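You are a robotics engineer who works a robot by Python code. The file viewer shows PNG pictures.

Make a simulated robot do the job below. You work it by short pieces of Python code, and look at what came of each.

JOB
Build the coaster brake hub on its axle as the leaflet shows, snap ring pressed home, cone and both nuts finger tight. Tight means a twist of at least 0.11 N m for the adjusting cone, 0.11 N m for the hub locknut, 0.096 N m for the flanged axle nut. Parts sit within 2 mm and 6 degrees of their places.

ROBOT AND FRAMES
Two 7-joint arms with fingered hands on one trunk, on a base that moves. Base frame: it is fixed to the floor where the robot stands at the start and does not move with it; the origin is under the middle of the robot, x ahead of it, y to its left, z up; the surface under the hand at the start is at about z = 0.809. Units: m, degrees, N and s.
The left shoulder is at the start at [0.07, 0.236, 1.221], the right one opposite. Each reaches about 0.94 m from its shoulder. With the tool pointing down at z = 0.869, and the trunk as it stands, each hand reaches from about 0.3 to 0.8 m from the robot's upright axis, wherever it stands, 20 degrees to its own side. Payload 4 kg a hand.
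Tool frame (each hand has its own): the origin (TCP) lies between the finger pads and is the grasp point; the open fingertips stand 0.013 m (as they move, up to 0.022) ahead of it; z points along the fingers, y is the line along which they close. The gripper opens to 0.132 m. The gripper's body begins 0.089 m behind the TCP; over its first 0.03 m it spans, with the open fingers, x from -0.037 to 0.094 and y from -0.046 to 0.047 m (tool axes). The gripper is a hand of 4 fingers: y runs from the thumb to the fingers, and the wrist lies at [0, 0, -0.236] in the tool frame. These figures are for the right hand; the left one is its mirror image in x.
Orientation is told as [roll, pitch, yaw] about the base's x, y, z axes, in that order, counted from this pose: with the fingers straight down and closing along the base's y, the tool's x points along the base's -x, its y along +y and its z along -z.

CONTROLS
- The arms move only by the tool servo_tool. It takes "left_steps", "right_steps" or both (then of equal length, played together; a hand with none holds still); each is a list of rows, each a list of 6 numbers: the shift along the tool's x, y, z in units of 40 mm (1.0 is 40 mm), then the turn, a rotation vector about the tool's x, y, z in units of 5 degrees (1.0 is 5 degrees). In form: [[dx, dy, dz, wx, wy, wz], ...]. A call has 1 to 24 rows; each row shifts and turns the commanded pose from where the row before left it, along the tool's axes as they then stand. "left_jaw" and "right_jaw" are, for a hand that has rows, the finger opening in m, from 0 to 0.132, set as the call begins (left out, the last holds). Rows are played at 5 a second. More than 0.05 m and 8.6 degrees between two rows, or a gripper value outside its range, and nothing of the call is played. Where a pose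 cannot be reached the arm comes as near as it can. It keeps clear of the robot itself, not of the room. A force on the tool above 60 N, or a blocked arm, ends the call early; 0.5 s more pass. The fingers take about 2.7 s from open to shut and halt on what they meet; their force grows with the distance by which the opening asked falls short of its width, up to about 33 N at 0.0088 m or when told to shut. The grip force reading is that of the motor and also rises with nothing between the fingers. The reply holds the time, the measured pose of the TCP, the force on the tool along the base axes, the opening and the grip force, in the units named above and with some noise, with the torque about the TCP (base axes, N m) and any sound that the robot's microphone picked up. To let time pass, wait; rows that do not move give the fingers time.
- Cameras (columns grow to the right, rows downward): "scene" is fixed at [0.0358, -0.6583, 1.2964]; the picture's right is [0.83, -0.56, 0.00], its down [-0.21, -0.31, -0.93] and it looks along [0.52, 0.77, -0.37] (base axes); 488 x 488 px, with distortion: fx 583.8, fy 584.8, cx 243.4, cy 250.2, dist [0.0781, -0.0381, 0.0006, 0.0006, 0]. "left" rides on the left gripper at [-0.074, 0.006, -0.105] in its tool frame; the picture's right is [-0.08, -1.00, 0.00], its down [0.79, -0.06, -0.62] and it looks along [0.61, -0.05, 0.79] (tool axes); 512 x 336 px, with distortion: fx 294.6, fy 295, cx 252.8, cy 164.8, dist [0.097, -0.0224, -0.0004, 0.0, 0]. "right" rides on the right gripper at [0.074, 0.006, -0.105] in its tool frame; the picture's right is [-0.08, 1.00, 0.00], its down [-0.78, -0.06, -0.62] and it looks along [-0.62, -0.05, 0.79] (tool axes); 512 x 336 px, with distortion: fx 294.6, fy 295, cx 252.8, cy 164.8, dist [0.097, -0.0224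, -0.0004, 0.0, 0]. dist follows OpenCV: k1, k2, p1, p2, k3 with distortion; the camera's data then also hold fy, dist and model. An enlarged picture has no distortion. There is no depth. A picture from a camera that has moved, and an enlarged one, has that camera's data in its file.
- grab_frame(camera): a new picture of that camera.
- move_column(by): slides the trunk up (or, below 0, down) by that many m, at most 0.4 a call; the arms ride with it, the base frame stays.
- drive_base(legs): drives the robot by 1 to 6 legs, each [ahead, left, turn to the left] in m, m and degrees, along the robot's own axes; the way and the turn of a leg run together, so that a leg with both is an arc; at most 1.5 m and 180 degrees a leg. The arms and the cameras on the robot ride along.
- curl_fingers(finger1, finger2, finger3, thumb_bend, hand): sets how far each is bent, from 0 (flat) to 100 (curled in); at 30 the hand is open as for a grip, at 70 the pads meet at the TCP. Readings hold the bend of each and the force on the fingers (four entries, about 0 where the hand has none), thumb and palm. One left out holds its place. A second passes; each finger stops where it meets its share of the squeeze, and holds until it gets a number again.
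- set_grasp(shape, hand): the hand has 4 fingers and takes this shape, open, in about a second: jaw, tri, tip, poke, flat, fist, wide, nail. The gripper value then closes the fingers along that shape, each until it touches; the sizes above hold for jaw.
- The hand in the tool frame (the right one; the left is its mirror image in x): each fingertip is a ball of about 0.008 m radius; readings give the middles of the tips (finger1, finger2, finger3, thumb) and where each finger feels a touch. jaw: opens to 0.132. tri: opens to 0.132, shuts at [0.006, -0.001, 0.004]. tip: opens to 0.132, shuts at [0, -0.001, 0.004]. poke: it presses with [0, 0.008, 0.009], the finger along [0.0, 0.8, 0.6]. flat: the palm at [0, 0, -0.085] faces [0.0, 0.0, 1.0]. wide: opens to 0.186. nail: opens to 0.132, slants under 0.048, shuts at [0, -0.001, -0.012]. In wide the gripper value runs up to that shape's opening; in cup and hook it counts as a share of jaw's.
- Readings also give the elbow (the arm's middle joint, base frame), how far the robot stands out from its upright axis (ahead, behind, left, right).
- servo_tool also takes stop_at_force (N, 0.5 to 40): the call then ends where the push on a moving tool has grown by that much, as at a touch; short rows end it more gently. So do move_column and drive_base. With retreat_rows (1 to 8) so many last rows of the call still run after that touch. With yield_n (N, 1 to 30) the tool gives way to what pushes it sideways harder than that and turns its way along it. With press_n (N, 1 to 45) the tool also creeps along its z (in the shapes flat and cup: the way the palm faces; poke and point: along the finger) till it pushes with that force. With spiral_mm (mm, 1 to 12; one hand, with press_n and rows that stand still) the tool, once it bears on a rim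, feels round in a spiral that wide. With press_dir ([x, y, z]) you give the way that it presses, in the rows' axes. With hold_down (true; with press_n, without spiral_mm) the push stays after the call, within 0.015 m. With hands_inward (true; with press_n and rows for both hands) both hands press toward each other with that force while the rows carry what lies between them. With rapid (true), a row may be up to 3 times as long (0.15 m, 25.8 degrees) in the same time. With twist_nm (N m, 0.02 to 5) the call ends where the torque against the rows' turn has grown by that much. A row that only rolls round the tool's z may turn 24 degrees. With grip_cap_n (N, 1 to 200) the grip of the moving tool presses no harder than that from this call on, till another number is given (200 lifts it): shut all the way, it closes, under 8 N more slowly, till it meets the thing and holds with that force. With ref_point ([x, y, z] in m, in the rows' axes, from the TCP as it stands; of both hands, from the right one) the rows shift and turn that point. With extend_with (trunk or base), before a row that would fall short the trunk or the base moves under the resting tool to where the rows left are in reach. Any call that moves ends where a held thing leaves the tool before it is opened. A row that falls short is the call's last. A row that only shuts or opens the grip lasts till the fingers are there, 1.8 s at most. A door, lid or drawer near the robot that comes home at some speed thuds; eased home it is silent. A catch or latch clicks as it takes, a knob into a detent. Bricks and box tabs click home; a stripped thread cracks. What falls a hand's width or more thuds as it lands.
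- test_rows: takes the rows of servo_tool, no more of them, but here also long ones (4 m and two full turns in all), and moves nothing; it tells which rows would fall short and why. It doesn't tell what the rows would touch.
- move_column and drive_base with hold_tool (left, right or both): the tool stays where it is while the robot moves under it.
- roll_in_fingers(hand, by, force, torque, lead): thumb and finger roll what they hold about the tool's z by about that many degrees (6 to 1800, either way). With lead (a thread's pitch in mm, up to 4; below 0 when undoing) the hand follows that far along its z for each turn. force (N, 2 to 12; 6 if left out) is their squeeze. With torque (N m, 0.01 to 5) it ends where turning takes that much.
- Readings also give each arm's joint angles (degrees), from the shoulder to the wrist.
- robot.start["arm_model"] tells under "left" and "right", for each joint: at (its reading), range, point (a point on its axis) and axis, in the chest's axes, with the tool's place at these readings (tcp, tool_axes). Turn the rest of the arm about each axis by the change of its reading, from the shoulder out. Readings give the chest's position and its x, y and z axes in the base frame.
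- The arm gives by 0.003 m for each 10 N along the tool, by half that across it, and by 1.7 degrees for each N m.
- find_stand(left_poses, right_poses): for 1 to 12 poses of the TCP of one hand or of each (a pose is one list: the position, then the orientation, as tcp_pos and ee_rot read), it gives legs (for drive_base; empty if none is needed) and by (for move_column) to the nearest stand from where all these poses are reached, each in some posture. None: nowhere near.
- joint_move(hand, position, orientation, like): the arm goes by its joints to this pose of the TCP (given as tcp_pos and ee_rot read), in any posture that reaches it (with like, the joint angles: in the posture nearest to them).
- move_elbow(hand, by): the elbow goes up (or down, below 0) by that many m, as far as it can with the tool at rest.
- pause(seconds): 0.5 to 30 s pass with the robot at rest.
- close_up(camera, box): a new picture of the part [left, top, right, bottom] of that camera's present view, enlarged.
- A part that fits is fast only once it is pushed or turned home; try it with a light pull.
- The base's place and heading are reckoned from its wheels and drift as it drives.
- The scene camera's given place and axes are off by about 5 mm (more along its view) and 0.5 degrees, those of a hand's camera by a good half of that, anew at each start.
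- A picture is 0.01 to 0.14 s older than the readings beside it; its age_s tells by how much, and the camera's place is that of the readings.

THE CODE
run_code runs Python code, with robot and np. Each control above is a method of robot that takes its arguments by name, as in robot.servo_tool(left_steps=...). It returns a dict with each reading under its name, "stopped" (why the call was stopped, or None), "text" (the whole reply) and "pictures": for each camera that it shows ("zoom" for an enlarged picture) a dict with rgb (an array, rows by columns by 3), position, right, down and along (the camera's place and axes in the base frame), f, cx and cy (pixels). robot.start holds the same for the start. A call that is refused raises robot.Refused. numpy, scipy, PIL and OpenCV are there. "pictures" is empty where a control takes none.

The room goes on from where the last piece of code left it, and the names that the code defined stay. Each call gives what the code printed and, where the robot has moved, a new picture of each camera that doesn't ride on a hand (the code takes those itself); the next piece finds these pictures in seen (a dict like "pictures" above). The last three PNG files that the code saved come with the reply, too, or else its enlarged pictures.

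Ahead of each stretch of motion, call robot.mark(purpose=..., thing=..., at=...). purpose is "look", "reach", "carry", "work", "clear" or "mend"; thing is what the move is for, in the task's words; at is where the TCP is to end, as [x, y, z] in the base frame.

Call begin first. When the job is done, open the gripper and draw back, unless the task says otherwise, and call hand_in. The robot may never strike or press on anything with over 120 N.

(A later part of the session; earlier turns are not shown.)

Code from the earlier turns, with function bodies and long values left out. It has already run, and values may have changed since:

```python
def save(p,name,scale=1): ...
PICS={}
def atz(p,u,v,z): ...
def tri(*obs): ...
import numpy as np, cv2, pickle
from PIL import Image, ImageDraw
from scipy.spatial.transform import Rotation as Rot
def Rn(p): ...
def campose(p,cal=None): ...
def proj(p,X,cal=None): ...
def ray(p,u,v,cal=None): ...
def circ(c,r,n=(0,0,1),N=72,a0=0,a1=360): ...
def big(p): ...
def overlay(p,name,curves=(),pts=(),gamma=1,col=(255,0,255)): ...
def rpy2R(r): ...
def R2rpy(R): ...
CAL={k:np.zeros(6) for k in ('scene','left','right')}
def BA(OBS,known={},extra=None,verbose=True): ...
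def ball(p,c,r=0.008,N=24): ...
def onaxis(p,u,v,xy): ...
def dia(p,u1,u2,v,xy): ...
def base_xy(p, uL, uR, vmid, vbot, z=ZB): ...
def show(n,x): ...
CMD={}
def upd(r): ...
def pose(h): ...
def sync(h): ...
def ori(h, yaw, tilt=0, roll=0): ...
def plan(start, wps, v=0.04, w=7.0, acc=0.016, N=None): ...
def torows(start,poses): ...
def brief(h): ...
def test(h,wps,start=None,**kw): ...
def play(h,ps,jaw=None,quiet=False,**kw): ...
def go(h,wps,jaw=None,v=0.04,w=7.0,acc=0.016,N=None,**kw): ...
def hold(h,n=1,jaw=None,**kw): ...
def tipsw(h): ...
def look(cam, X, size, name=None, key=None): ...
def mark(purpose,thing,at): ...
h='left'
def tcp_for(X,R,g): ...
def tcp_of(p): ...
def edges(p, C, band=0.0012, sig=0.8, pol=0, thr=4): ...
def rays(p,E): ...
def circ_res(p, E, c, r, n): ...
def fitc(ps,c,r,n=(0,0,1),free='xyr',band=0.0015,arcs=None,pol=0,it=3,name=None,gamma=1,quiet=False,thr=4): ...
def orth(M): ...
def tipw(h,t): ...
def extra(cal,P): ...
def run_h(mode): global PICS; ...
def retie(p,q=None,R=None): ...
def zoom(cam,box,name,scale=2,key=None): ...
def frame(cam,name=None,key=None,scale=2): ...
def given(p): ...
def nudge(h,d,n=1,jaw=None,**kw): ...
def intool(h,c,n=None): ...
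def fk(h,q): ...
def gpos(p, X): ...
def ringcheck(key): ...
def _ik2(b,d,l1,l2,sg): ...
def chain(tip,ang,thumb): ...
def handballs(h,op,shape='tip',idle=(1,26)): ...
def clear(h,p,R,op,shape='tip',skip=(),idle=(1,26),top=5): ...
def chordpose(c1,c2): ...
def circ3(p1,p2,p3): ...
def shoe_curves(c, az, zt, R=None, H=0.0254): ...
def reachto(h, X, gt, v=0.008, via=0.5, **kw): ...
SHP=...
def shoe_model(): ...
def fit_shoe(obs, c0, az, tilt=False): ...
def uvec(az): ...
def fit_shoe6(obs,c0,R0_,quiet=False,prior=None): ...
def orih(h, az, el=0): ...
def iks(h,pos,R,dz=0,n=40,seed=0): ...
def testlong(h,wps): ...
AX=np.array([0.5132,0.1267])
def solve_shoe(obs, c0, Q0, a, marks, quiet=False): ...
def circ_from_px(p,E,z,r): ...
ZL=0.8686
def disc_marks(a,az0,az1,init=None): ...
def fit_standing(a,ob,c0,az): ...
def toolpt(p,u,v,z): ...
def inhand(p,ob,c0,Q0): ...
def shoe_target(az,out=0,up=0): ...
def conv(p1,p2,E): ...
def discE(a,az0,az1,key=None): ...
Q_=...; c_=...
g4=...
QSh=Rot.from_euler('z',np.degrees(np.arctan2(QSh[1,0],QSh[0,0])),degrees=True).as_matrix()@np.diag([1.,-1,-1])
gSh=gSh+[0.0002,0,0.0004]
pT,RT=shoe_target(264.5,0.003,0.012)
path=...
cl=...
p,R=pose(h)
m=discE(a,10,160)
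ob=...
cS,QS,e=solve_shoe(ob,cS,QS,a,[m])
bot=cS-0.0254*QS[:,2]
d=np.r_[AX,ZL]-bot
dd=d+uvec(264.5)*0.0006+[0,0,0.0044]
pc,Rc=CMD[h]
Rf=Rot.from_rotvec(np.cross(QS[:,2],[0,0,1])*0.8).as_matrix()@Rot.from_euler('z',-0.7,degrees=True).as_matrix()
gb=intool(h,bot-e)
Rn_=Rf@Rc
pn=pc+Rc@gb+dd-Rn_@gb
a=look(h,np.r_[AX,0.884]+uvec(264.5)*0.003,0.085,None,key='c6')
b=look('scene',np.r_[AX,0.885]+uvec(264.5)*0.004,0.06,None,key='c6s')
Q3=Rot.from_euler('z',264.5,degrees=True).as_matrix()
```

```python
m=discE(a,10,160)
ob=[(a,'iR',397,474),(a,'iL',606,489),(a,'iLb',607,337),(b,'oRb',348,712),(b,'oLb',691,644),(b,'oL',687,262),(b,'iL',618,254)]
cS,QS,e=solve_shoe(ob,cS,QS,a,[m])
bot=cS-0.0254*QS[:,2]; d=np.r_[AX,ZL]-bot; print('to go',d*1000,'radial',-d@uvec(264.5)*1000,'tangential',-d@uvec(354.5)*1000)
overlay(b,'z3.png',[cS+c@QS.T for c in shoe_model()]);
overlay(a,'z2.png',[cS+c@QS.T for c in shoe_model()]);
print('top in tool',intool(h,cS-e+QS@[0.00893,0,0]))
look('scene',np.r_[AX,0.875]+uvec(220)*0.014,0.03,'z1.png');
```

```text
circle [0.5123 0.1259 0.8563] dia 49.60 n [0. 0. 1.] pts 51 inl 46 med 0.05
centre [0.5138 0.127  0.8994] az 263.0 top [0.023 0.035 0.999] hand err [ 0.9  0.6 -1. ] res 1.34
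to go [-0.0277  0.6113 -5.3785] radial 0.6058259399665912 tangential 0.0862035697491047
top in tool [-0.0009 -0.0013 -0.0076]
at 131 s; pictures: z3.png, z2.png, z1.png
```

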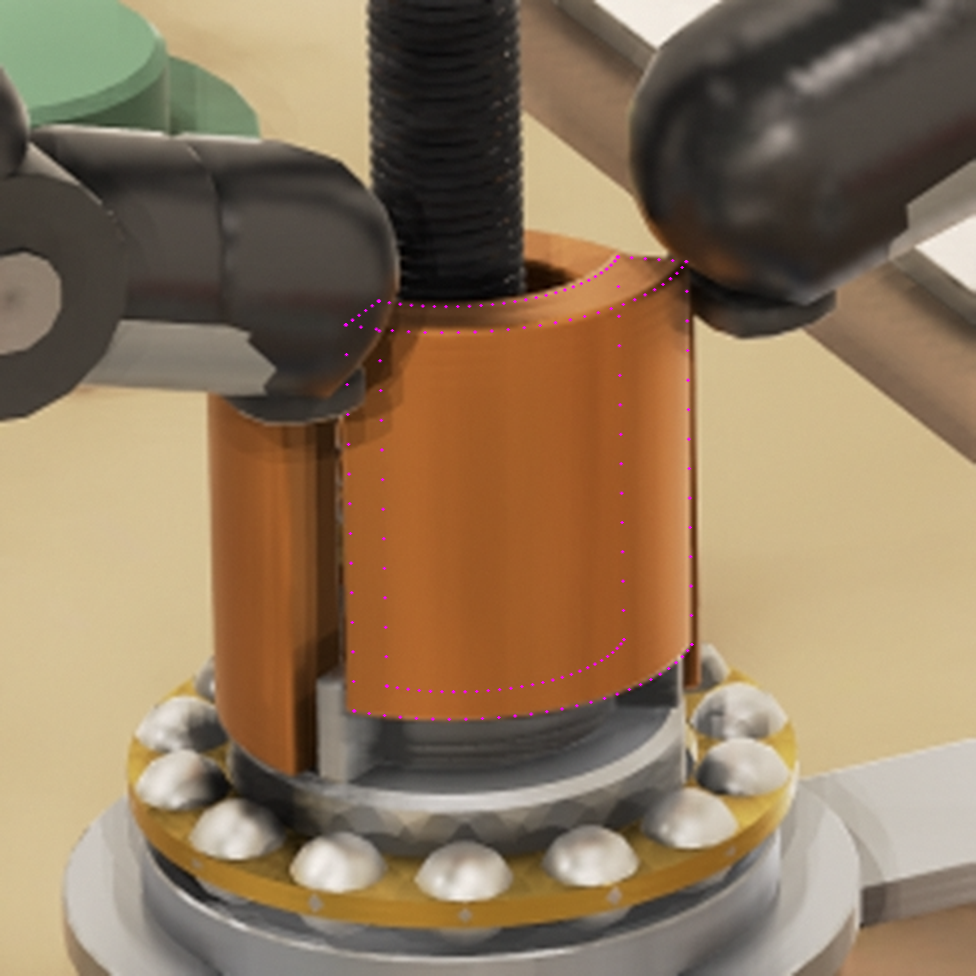

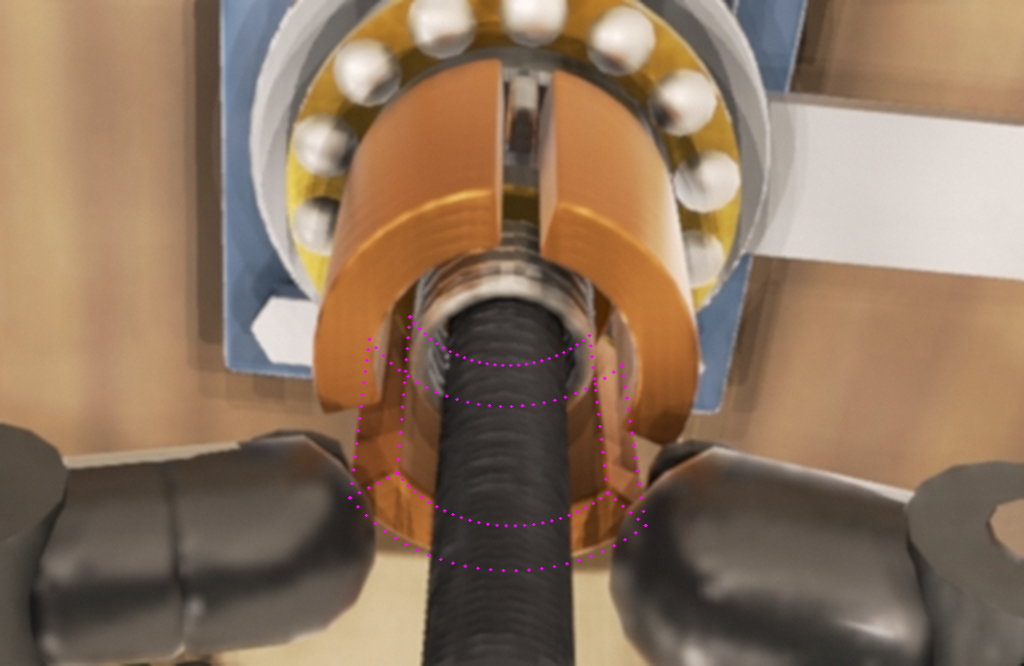

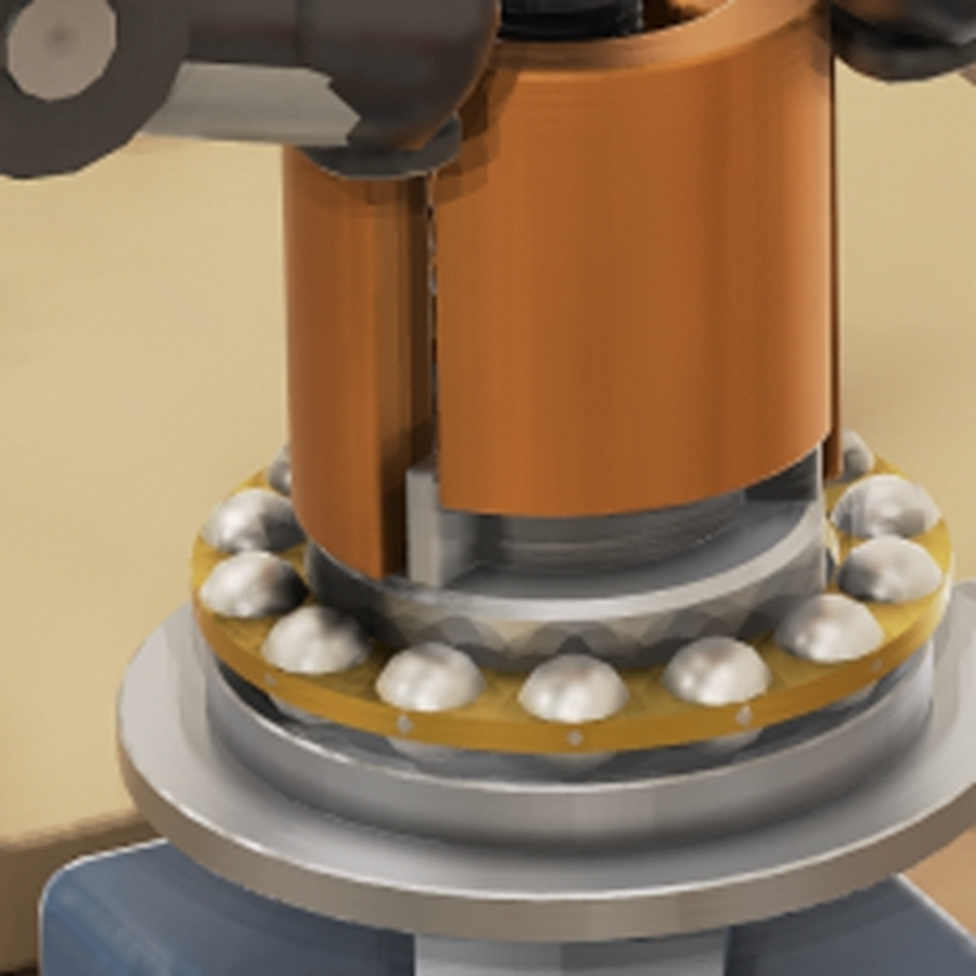

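```python
pc,Rc=CMD[h]
play(h,[(pc+[0,0,-0.0007],Rc),(pc+[0,0,-0.0013],Rc)],stop_at_force=2.0)
mark('clear','brake shoe',pose(h)[0]+[0,-0.003,0.1])
hold(h,2,jaw=0.025)
a=look(h,np.r_[AX,0.884]+uvec(264.5)*0.003,0.075,None,key='c7'); overlay(a,'z1.png',[],[],gamma=0.8)
b=look('scene',np.r_[AX,0.885]+uvec(264.5)*0.004,0.06,None,key='c7s')
overlay(b,'z2.png',[np.r_[AX,ZL+0.0258]+k@Q3.T for k in shoe_model()],[],gamma=0.8);
```

```text
t=131.7 left pos [0.511, 0.1157, 0.8931] rot [0.8, -0.6, 85.5] F [-0.8, -0.2, -0.2] M [-0.03, -0.01, 0.02] open 0.0169 grip 3.8 ff [0.0, 3.6, 0.0, 0.0, 3.6, 0.1] stopped None
   tips [[-0.0232, 0.0863, -0.0016], [0.0001, 0.0151, -0.0113], [0.0232, 0.0915, -0.0032], [0.0004, -0.0202, -0.0121]] bend [18.0, 71.0, 11.0, 53.0] q [109.2, 23.1, -119.6, 103.1, -65.8, 12.7, -16.5]
   meas-cmd mm [ 0.2 -1.4  0.7] deg [ 0.2  -0.28  0.21]
    ["left joints allow a turn about the tool's z of: [160.0, -190.0]"]
t=133.4 left pos [0.5111, 0.1158, 0.8933] rot [0.7, -0.6, 85.5] F [0.7, 0.1, -0.3] M [0.01, -0.01, 0.0] open 0.0247 grip 0.0 ff [0.0, 0.0, 0.0, 0.1, 0.1, 0.0] stopped None
   tips [[-0.023, 0.1021, -0.0116], [-0.0006, 0.0207, -0.0108], [0.0229, 0.0998, -0.0079], [0.0003, -0.0231, -0.0129]] bend [1.0, 68.0, 4.0, 51.0] q [109.2, 23.1, -119.6, 103.1, -65.8, 12.7, -16.5]
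   meas-cmd mm [ 0.3 -1.3  0.9] deg [ 0.19 -0.38  0.21]
    ["left joints allow a turn about the tool's z of: [160.0, -190.0]", 'heard: thud']
at 133 s; pictures: scene, z1.png, z2.png
```

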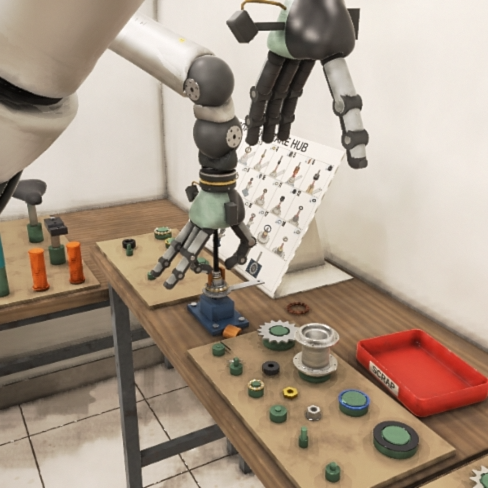

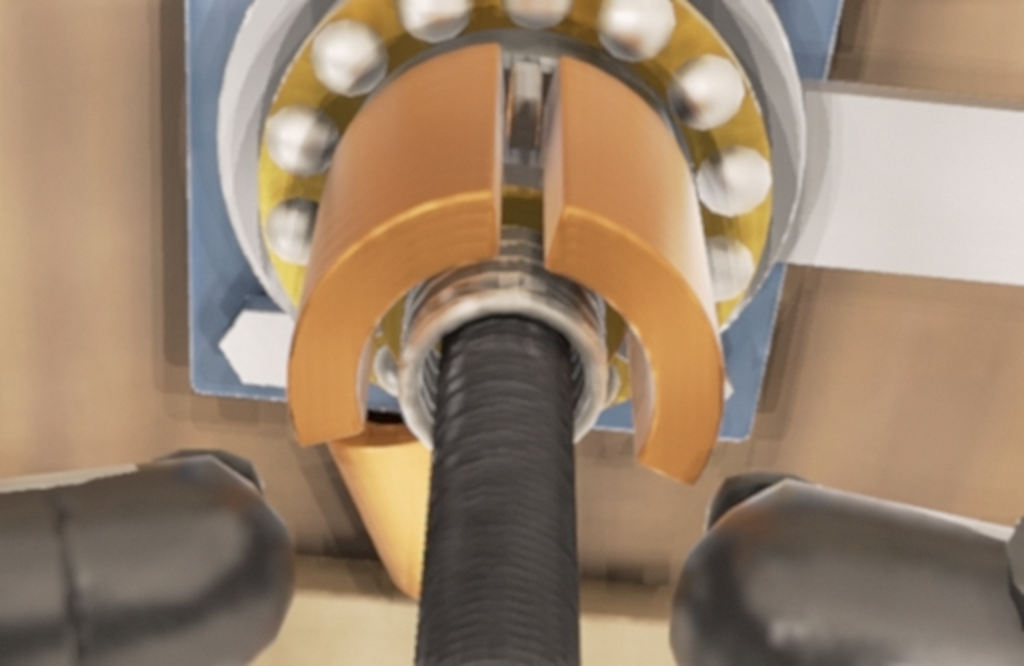

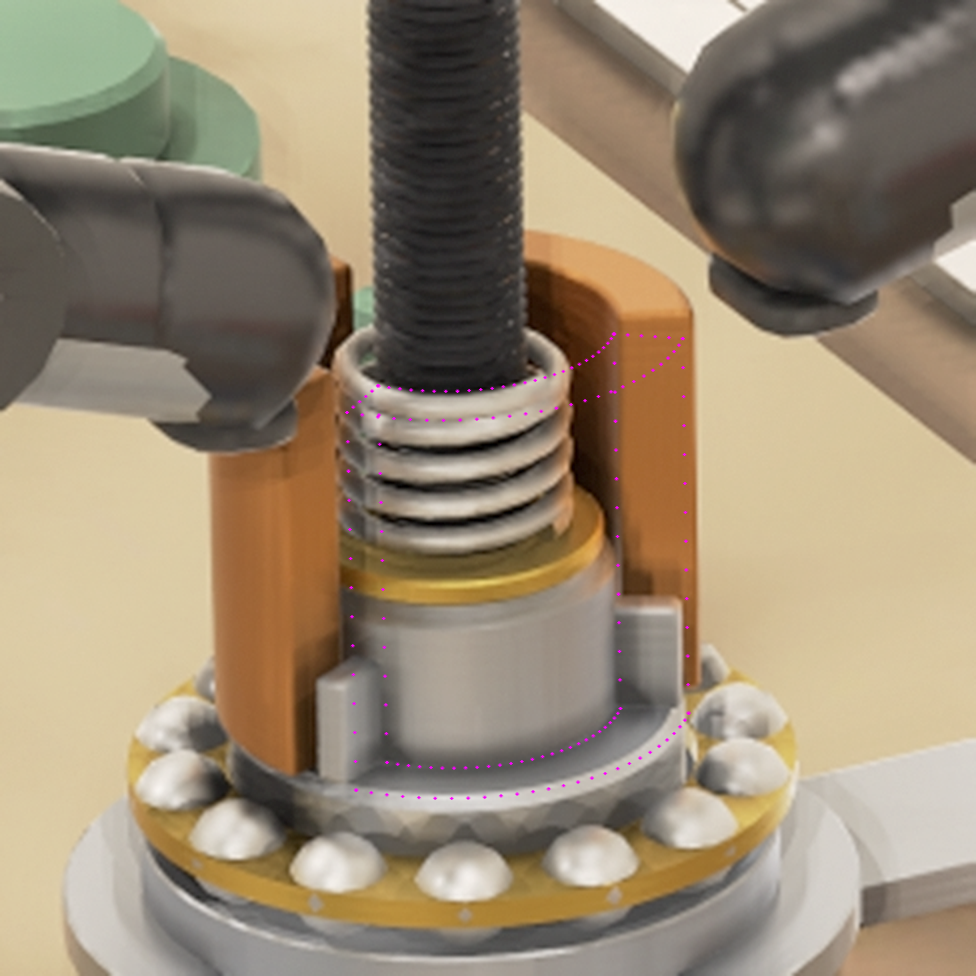

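```python
import inspect
print(brief.__doc__ if brief.__doc__ else '')
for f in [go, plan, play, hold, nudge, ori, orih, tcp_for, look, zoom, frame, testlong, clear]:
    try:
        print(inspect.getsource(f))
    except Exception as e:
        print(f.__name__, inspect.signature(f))
p=frame('scene','s_now.png','s_now')
z=zoom('scene',[190,290,272,372],'z_now.png','z_now')
```

```text
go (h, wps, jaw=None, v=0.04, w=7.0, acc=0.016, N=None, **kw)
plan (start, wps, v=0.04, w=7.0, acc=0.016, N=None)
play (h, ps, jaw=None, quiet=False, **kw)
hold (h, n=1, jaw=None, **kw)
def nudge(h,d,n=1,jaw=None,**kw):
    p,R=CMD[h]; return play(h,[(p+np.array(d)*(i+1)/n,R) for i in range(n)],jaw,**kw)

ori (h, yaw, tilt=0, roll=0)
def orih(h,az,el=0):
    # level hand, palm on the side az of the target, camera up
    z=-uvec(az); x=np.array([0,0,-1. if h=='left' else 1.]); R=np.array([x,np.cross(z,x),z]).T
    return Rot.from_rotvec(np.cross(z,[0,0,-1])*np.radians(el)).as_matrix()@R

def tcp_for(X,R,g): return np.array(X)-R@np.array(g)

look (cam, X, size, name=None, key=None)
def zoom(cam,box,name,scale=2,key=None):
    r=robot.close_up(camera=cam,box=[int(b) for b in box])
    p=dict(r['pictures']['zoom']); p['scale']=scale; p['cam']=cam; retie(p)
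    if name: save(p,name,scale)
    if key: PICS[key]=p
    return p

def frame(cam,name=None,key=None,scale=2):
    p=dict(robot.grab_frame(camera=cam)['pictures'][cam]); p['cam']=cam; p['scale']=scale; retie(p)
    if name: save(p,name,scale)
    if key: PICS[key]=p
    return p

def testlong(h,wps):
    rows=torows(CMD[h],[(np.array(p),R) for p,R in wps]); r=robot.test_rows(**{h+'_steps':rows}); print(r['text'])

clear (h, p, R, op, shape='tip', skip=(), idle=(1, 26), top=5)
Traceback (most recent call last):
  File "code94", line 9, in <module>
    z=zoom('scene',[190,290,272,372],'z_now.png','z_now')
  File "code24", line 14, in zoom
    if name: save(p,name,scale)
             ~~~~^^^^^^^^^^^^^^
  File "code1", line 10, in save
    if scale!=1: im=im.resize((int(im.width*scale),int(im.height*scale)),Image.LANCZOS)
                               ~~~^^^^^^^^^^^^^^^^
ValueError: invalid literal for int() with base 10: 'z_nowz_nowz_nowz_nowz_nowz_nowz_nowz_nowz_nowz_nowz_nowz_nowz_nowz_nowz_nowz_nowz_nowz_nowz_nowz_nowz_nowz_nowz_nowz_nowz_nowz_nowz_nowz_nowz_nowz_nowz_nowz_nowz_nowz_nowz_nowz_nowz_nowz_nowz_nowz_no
at 133 s; pictures: s_now.png
```

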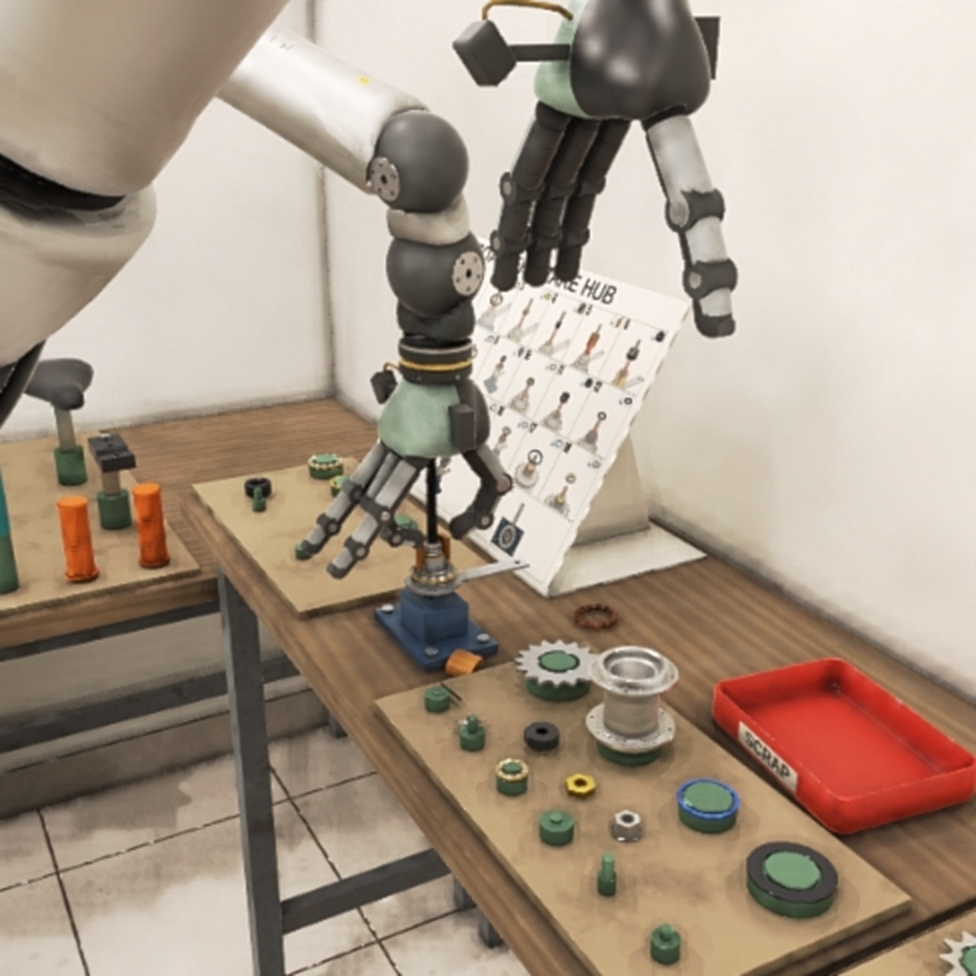

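```python
names=['go','plan','play','hold','ori','orih','look','zoom','frame','proj','ray','atz','tri','onaxis','dia','circ','ball','overlay','fitc','edges','conv','discE','toolpt','shoe_model','fit_shoe6','fit_standing','inhand','solve_shoe','shoe_target','clear','fk','iks','reachto','test','mark','brief','tipsw','intool','sync','upd','pose','retie','save','torows']
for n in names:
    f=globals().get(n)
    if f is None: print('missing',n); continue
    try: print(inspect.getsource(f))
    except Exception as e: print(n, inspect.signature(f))
z=zoom('scene',[200,298,264,362],'z_now',key='z_now')
```

```text
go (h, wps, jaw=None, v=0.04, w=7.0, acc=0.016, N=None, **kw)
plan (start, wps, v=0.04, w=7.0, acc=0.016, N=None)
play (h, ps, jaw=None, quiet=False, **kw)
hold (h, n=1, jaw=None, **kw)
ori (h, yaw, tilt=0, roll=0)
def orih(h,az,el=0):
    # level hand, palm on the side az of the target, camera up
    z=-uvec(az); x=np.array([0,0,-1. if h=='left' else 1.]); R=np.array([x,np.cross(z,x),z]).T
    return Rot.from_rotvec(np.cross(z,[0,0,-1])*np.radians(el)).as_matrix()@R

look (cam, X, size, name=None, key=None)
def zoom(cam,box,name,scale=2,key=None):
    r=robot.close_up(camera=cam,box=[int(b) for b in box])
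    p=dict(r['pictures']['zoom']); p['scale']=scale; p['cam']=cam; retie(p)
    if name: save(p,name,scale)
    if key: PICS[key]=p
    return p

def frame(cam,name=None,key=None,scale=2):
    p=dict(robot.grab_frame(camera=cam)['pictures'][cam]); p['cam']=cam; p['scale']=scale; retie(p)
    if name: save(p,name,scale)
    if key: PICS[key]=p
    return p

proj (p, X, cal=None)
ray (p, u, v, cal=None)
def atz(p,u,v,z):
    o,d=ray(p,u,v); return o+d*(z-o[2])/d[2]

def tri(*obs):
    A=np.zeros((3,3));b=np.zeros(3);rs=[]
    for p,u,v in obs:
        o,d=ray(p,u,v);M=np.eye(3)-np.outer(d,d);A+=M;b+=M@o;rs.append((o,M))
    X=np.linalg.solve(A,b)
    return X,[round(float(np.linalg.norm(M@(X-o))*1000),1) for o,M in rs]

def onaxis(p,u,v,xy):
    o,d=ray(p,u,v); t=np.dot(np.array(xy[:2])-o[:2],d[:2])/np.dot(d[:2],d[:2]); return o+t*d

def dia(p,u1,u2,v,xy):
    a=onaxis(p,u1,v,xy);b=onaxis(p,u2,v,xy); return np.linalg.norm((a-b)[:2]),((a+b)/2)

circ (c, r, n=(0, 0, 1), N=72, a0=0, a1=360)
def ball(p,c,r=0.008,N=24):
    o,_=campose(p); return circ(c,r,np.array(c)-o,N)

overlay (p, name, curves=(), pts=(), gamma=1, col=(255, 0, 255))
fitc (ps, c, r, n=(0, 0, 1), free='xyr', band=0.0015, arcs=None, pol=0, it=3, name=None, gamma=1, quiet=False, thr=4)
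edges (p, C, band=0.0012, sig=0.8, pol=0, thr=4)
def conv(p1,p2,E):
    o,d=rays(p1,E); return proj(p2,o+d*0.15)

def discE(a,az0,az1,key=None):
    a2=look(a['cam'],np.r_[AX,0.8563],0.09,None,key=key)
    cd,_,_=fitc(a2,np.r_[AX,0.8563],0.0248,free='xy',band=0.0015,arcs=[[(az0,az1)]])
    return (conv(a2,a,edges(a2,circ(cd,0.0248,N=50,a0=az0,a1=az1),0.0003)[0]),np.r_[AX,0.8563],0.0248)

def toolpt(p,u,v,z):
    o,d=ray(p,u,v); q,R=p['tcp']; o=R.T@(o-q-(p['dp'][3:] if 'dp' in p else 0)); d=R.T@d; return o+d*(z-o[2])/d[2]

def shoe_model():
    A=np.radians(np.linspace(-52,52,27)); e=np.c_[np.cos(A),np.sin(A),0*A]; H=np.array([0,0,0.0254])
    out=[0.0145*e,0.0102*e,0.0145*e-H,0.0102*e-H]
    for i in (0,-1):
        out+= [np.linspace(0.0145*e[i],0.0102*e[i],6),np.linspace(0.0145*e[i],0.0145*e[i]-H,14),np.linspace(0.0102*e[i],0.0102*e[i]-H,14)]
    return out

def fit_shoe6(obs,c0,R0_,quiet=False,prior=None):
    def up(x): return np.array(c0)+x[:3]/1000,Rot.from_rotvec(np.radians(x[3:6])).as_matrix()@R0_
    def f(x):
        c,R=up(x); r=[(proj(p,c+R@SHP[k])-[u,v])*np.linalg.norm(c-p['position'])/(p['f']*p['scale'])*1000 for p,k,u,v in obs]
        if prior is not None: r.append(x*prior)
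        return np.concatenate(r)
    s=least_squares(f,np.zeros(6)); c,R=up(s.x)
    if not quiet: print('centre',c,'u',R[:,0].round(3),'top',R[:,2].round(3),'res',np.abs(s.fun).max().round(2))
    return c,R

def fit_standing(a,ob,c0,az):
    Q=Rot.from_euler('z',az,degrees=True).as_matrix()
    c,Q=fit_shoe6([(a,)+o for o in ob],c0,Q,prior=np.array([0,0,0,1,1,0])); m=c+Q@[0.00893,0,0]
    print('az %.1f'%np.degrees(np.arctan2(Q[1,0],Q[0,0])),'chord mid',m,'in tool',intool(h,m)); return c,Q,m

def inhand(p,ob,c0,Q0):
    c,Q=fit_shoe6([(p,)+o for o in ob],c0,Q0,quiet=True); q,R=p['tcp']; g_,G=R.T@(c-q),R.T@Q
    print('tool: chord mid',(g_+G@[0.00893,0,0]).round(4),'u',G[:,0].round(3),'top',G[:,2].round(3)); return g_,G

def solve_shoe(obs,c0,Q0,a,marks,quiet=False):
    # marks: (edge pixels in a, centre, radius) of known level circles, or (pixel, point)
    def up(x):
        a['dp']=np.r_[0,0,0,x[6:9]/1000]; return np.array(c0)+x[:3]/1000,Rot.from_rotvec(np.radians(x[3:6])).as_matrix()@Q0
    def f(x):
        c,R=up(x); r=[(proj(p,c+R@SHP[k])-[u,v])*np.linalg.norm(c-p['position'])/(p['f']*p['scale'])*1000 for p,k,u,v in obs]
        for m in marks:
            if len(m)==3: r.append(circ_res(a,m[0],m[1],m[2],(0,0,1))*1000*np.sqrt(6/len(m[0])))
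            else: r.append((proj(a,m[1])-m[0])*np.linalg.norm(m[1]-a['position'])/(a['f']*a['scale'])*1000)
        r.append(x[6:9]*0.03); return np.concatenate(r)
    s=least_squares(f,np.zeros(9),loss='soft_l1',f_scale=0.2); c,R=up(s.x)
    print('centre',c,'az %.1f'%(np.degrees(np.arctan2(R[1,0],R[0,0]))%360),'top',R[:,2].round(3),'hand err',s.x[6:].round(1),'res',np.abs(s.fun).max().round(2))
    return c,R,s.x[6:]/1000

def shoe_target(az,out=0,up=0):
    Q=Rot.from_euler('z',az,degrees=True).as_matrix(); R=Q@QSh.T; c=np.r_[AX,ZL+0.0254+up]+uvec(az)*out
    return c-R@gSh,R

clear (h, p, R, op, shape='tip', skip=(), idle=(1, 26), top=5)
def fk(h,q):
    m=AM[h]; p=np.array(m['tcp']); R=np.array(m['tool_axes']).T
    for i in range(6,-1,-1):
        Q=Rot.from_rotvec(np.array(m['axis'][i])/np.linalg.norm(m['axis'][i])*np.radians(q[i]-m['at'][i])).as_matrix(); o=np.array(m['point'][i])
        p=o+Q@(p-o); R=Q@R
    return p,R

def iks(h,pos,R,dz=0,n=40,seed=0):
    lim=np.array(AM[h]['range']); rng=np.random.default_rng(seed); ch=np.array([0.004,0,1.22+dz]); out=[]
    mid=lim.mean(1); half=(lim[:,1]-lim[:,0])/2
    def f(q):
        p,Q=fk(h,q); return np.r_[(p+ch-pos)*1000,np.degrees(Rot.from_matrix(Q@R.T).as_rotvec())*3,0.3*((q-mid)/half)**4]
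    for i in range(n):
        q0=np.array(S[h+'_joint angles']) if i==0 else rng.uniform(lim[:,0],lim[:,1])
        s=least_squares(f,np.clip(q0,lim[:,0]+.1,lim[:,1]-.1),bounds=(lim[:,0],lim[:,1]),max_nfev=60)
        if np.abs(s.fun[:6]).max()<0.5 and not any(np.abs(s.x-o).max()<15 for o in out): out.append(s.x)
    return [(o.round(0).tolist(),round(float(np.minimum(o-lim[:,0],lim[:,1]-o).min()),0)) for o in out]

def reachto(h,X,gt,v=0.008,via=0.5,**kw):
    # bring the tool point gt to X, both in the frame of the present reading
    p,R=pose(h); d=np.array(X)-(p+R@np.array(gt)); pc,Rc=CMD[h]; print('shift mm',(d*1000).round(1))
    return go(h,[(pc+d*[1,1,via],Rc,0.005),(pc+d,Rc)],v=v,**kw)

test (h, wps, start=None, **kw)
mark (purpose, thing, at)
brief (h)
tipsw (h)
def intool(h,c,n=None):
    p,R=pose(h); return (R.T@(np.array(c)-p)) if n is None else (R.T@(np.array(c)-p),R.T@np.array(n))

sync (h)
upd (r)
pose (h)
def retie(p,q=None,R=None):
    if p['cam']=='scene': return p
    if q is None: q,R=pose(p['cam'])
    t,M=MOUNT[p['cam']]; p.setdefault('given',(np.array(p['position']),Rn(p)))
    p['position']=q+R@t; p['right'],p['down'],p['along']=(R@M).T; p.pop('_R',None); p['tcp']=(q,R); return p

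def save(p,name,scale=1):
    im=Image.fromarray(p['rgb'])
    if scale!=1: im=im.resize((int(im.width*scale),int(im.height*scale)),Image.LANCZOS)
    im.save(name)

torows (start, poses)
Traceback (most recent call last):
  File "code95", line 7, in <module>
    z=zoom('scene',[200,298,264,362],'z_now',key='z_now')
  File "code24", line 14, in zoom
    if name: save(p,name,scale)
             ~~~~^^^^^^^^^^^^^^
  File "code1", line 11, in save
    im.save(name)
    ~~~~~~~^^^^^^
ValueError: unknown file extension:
at 133 s; pictures: 402_zoom.png
```

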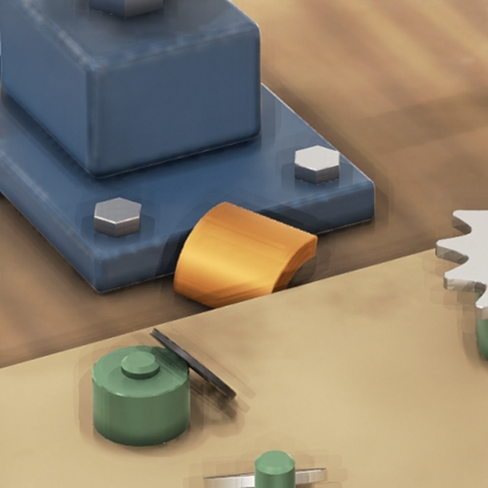

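```python
z=zoom('scene',[212,312,252,352],'z_now.png',key='z_now')
pr=frame('right','r_now.png','r_now')
pl=frame('left','l_now.png','l_now')
print(SHP if not isinstance(SHP,dict) else {k:np.round(v,4).tolist() for k,v in SHP.items()})
print(gSh,QSh)
print(CMD['left'], pose('left'))
```

```text
{'oL': [0.0089, 0.0114, 0.0], 'oR': [0.0089, -0.0114, 0.0], 'iL': [0.0063, 0.008, 0.0], 'iR': [0.0063, -0.008, 0.0], 'oLb': [0.0089, 0.0114, -0.0254], 'oRb': [0.0089, -0.0114, -0.0254], 'iLb': [0.0063, 0.008, -0.0254], 'iRb': [0.0063, -0.008, -0.0254], 'om': [0.0145, 0.0, 0.0], 'omb': [0.0145, 0.0, -0.0254]}
[-0.0112 -0.0011 -0.008 ] [[ 0.9997  0.0259  0.    ]
 [ 0.0259 -0.9997  0.    ]
 [ 0.      0.     -1.    ]]
(array([0.5108, 0.1171, 0.8924]), array([[-0.0822, -0.9965, -0.018 ],
       [-0.9966,  0.0821,  0.0082],
       [-0.0067,  0.0186, -0.9998]])) (array([0.5111, 0.1158, 0.8933]), array([[-0.0785, -0.9969, -0.0114],
       [-0.9969,  0.0783,  0.0114],
       [-0.0105,  0.0122, -0.9999]]))
at 133 s; pictures: z_now.png, r_now.png, l_now.png
```

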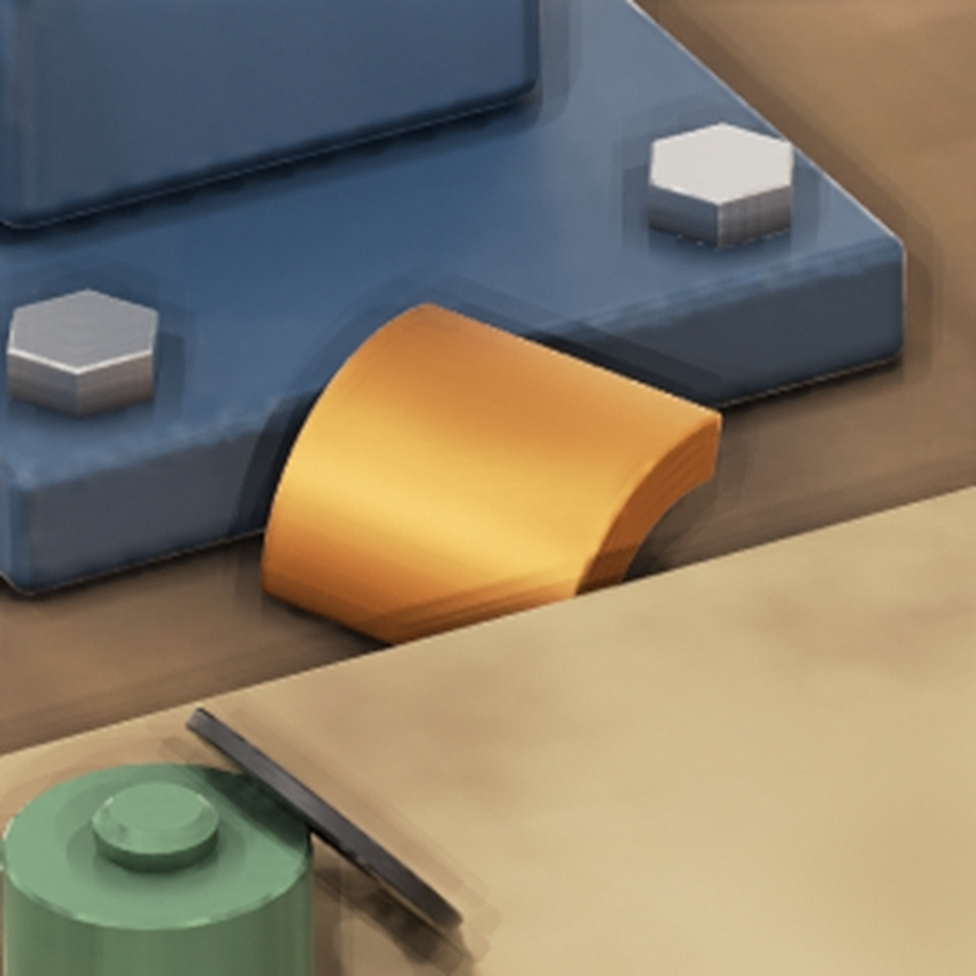

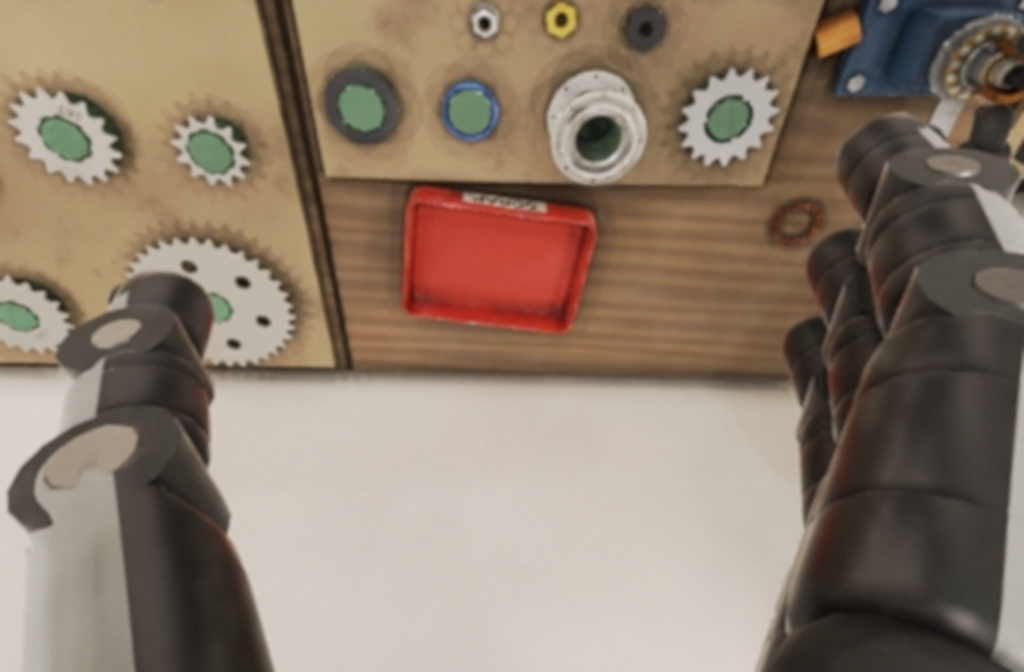

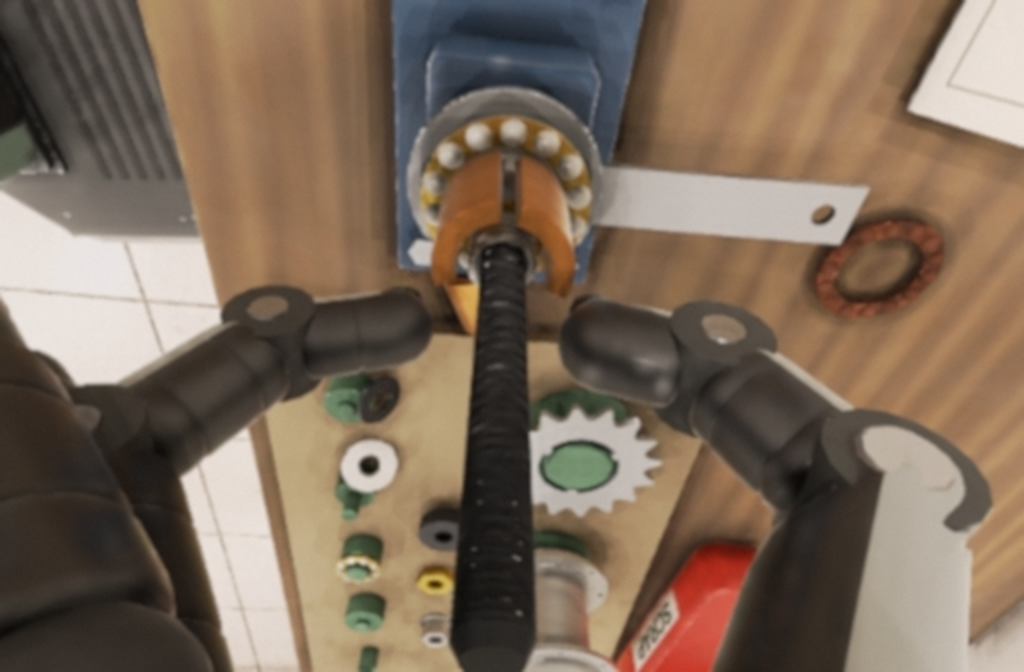

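```python
zr=zoom('right',[396,0,456,40],'zr_now.png',key='zr_now')
print(zr['rgb'].shape)
print(CAL)
```

```text
(333, 512, 3)
{'scene': array([-0.0034, -0.0059,  0.    ,  0.0029, -0.005 , -0.0001]), 'left': array([0.0039, 0.0031, 0.0001, 0.0021, 0.0001, 0.0002]), 'right': array([ 0.0003,  0.0015, -0.0016,  0.0012,  0.001 ,  0.0007])}
at 133 s; pictures: zr_now.png
```

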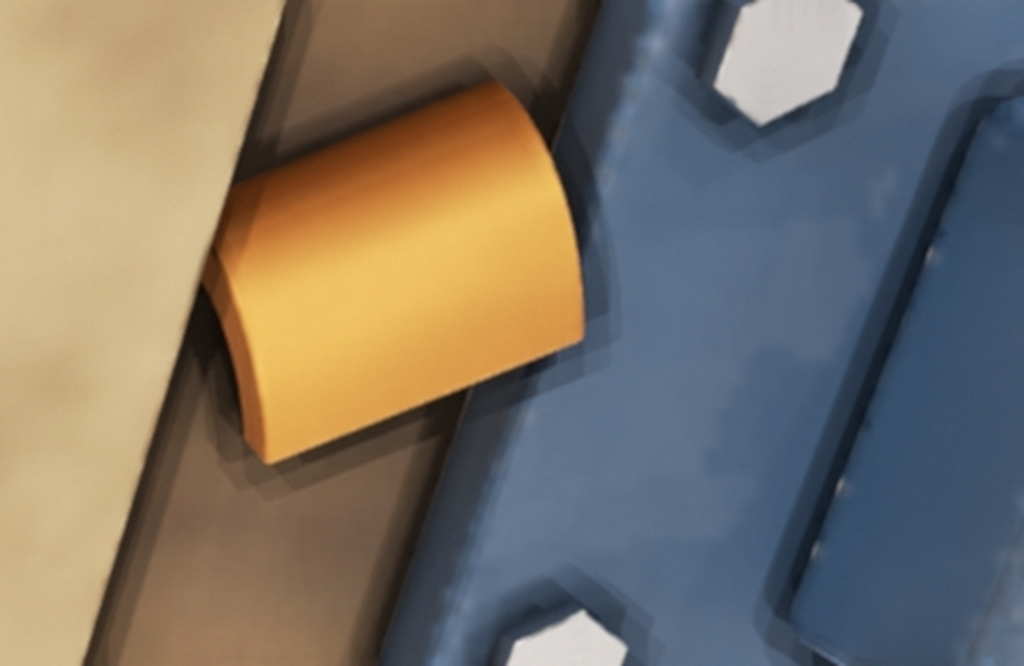

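```python
zs=PICS['z_now']; zr=PICS['zr_now']
obs=[(zs,'oRb',428,304),(zs,'oLb',263,588),(zs,'oR',720,412),(zs,'iR',715,475),(zr,'oRb',583,338),(zr,'oR',268,464),(zr,'iR',244,432),(zr,'oLb',497,82)]
Qg=np.array([[0,0,1],[-1,0,0],[0,-1,0]]).T*1.0
print(np.linalg.det(Qg))
cF,QF=fit_shoe6(obs,[0.50,0.045,0.80],Qg)
for k in SHP: print(k,(cF+QF@SHP[k]).round(4))
print(tri((zs,428,304),(zr,583,338)),tri((zs,720,412),(zr,268,464)),tri((zs,263,588),(zr,497,82)))
overlay(zs,'o1.png',[cF+m@QF.T for m in shoe_model()])
overlay(zr,'o2.png',[cF+m@QF.T for m in shoe_model()])
print('board edge',atz(zs,0,754,0.8103),atz(zs,975,486,0.8103),atz(zr,285,0,0.8103),atz(zr,85,665,0.8103))
print('plate edge bottom',atz(zs,30,595,0.802),atz(zs,900,358,0.802),atz(zr,598,0,0.802),atz(zr,380,665,0.802))
print('bolt',tri((zs,722,163),(zr,575,660)),tri((zs,83,330),(zr,787,55)))
```

```text
1.0
centre [0.5108 0.0496 0.7999] u [-0.556 -0.194  0.808] top [ 0.323 -0.946 -0.004] res 0.53
oL [0.4971 0.0449 0.8004]
oR [0.5146 0.0508 0.8138]
iL [0.5012 0.0463 0.8002]
iR [0.5135 0.0504 0.8097]
oLb [0.4889 0.0689 0.8005]
oRb [0.5064 0.0748 0.8139]
iLb [0.493  0.0703 0.8003]
iRb [0.5053 0.0745 0.8098]
om [0.5028 0.0468 0.8116]
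omb [0.4946 0.0708 0.8117]
(array([0.5065, 0.0752, 0.8137]), [0.2, 0.2]) (array([0.5146, 0.0508, 0.8141]), [0.3, 0.3]) (array([0.489 , 0.0695, 0.7997]), [0.2, 0.2])
board edge [0.4537 0.0459 0.8103] [0.5268 0.0384 0.8103] [0.4792 0.0451 0.8103] [0.532  0.0402 0.8103]
plate edge bottom [0.4732 0.0745 0.802 ] [0.5409 0.0678 0.802 ] [0.4829 0.0751 0.802 ] [0.5367 0.0705 0.802 ]
bolt (array([0.5343, 0.0816, 0.8134]), [0.6, 0.6]) (array([0.4855, 0.0865, 0.8131]), [0.4, 0.4])
at 133 s; pictures: o1.png, o2.png
```

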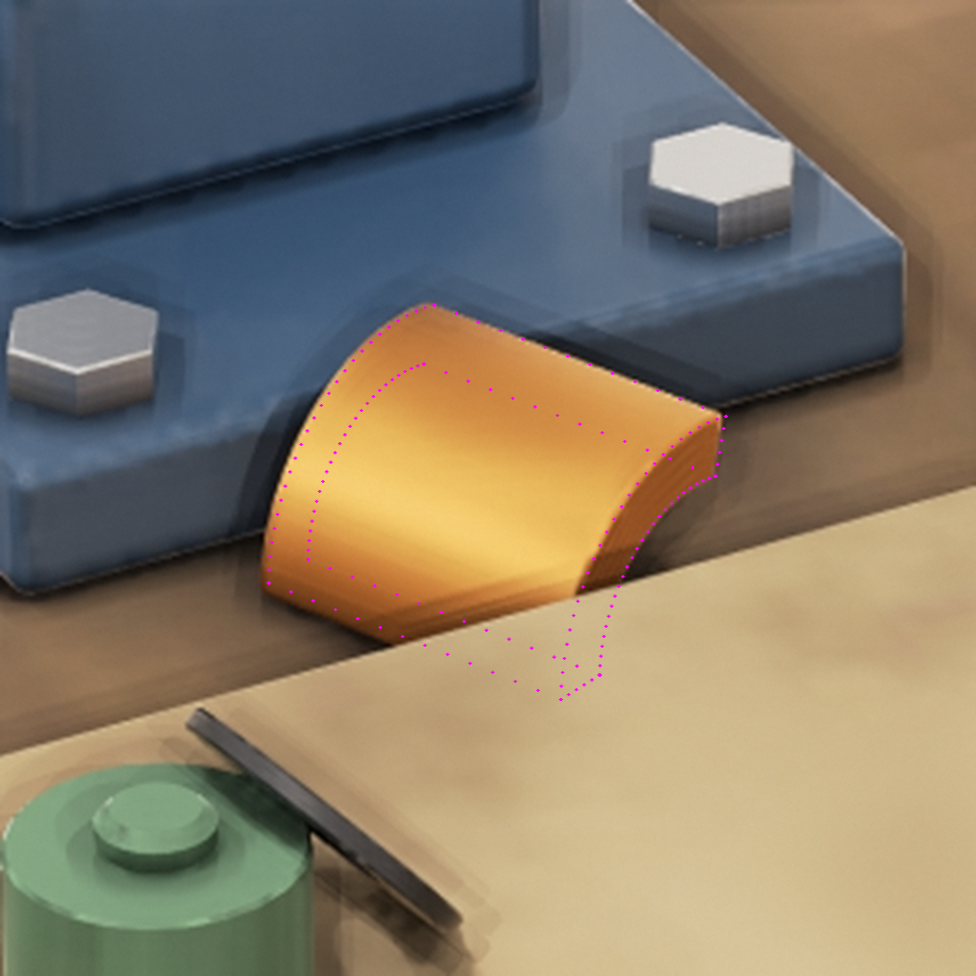

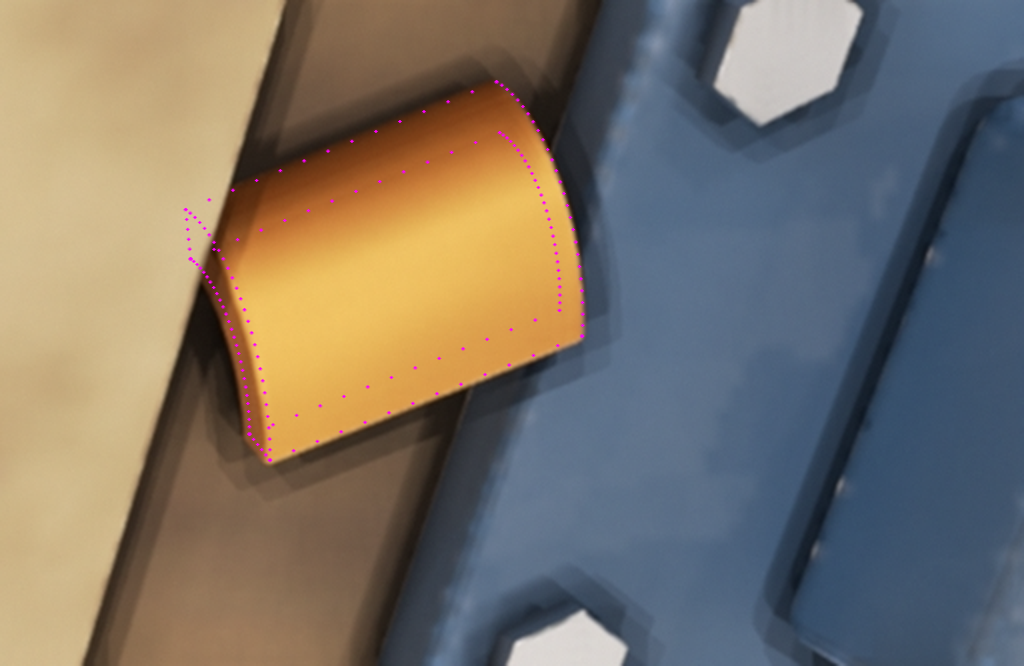

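```python
print([(k,v['cam']) for k,v in PICS.items()])
import cv2
acc_=[];acc2=[]
for i in range(6):
    acc_.append(zoom('scene',[212,312,252,352],None)['rgb'].astype(float))
    acc2.append(zoom('right',[396,0,456,40],None)['rgb'].astype(float))
def hp(a,s=12,g=12):
    y=a.mean(2); d=cv2.GaussianBlur(y,(0,0),1.2)-cv2.GaussianBlur(y,(0,0),s); return np.clip(128+g*d,0,255).astype(np.uint8)
A=np.mean(acc_,0);B=np.mean(acc2,0)
print(np.std(acc_,0).mean())
Image.fromarray(hp(A)).resize((976,976)).save('h1.png'); Image.fromarray(hp(B)).resize((1024,666)).save('h2.png')
```

```text
[('sA', 'scene'), ('sB', 'scene'), ('sC', 'scene'), ('sD', 'scene'), ('sE', 'scene'), ('lA', 'left'), ('lB', 'left'), ('rA', 'right'), ('rB', 'right'), ('rC', 'right'), ('s1', 'scene'), ('s2', 'scene'), ('s3', 'scene'), ('lC', 'left'), ('lD', 'left'), ('sH', 'scene'), ('sH1', 'scene'), ('sH2', 'scene'), ('s4', 'scene'), ('s5', 'scene'), ('s6', 'scene'), ('r1', 'right'), ('l1', 'left'), ('r2', 'right'), ('f1', 'left'), ('f1s', 'scene'), ('f1z', 'left'), ('fa', 'left'), ('fb', 'left'), ('ft', 'left'), ('f2s', 'scene'), ('sb1', 'scene'), ('g1', 'left'), ('g1s', 'scene'), ('g2', 'left'), ('g2s', 'scene'), ('h1', 'left'), ('h1s', 'scene'), ('h2', 'left'), ('h2s', 'scene'), ('h3', 'left'), ('h3s', 'scene'), ('w1', 'left'), ('w1s', 'scene'), ('w2', 'left'), ('w2s', 'scene'), ('w3', 'left'), ('w3s', 'scene'), ('w4', 'left'), ('w4s', 'scene'), ('w5', 'left'), ('w5s', 'scene'), ('k1', 'left'), ('p1', 'left'), ('p1s', 'scene'), ('p2', 'left'), ('p2s', 'scene'), ('p3', 'left'), ('p3s', 'scene'), ('p4', 'left'), ('p4s', 'scene'), ('p5', 'left'), ('p5s', 'scene'), ('p6', 'left'), ('p6s', 'scene'), ('a1', 'left'), ('a1s', 'scene'), ('a2', 'left'), ('a2s', 'scene'), ('a3', 'left'), ('a3s', 'scene'), ('a4', 'left'),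 ('a4s', 'scene'), ('m1s', 'scene'), ('m1', 'left'), ('m2', 'left'), ('m2s', 'scene'), ('m3', 'left'), ('m3s', 'scene'), ('m4', 'left'), ('m4s', 'scene'), ('m5', 'left'), ('m5s', 'scene'), ('m6', 'left'), ('m6s', 'scene'), ('m7', 'left'), ('m7s', 'scene'), ('m8', 'left'), ('m8s', 'scene'), ('b1', 'left'), ('b1s', 'scene'), ('b2', 'left'), ('b2s', 'scene'), ('b3', 'left'), ('b4', 'left'), ('b5', 'left'), ('b5s', 'scene'), ('b5d', 'left'), ('b6', 'left'), ('b6s', 'scene'), ('b7', 'left'), ('b7s', 'scene'), ('b8', 'left'), ('b8s', 'scene'), ('c1', 'left'), ('c1s', 'scene'), ('c2', 'left'), ('c2s', 'scene'), ('c3', 'left'), ('c4', 'left'), ('c5', 'left'), ('c5s', 'scene'), ('c6', 'left'), ('c6s', 'scene'), ('c7', 'left'), ('c7s', 'scene'), ('s_now', 'scene'), ('z_now', 'scene'), ('r_now', 'right'), ('l_now', 'left'), ('zr_now', 'right')]
0.6759685037375539
at 133 s; pictures: h1.png, h2.png
```

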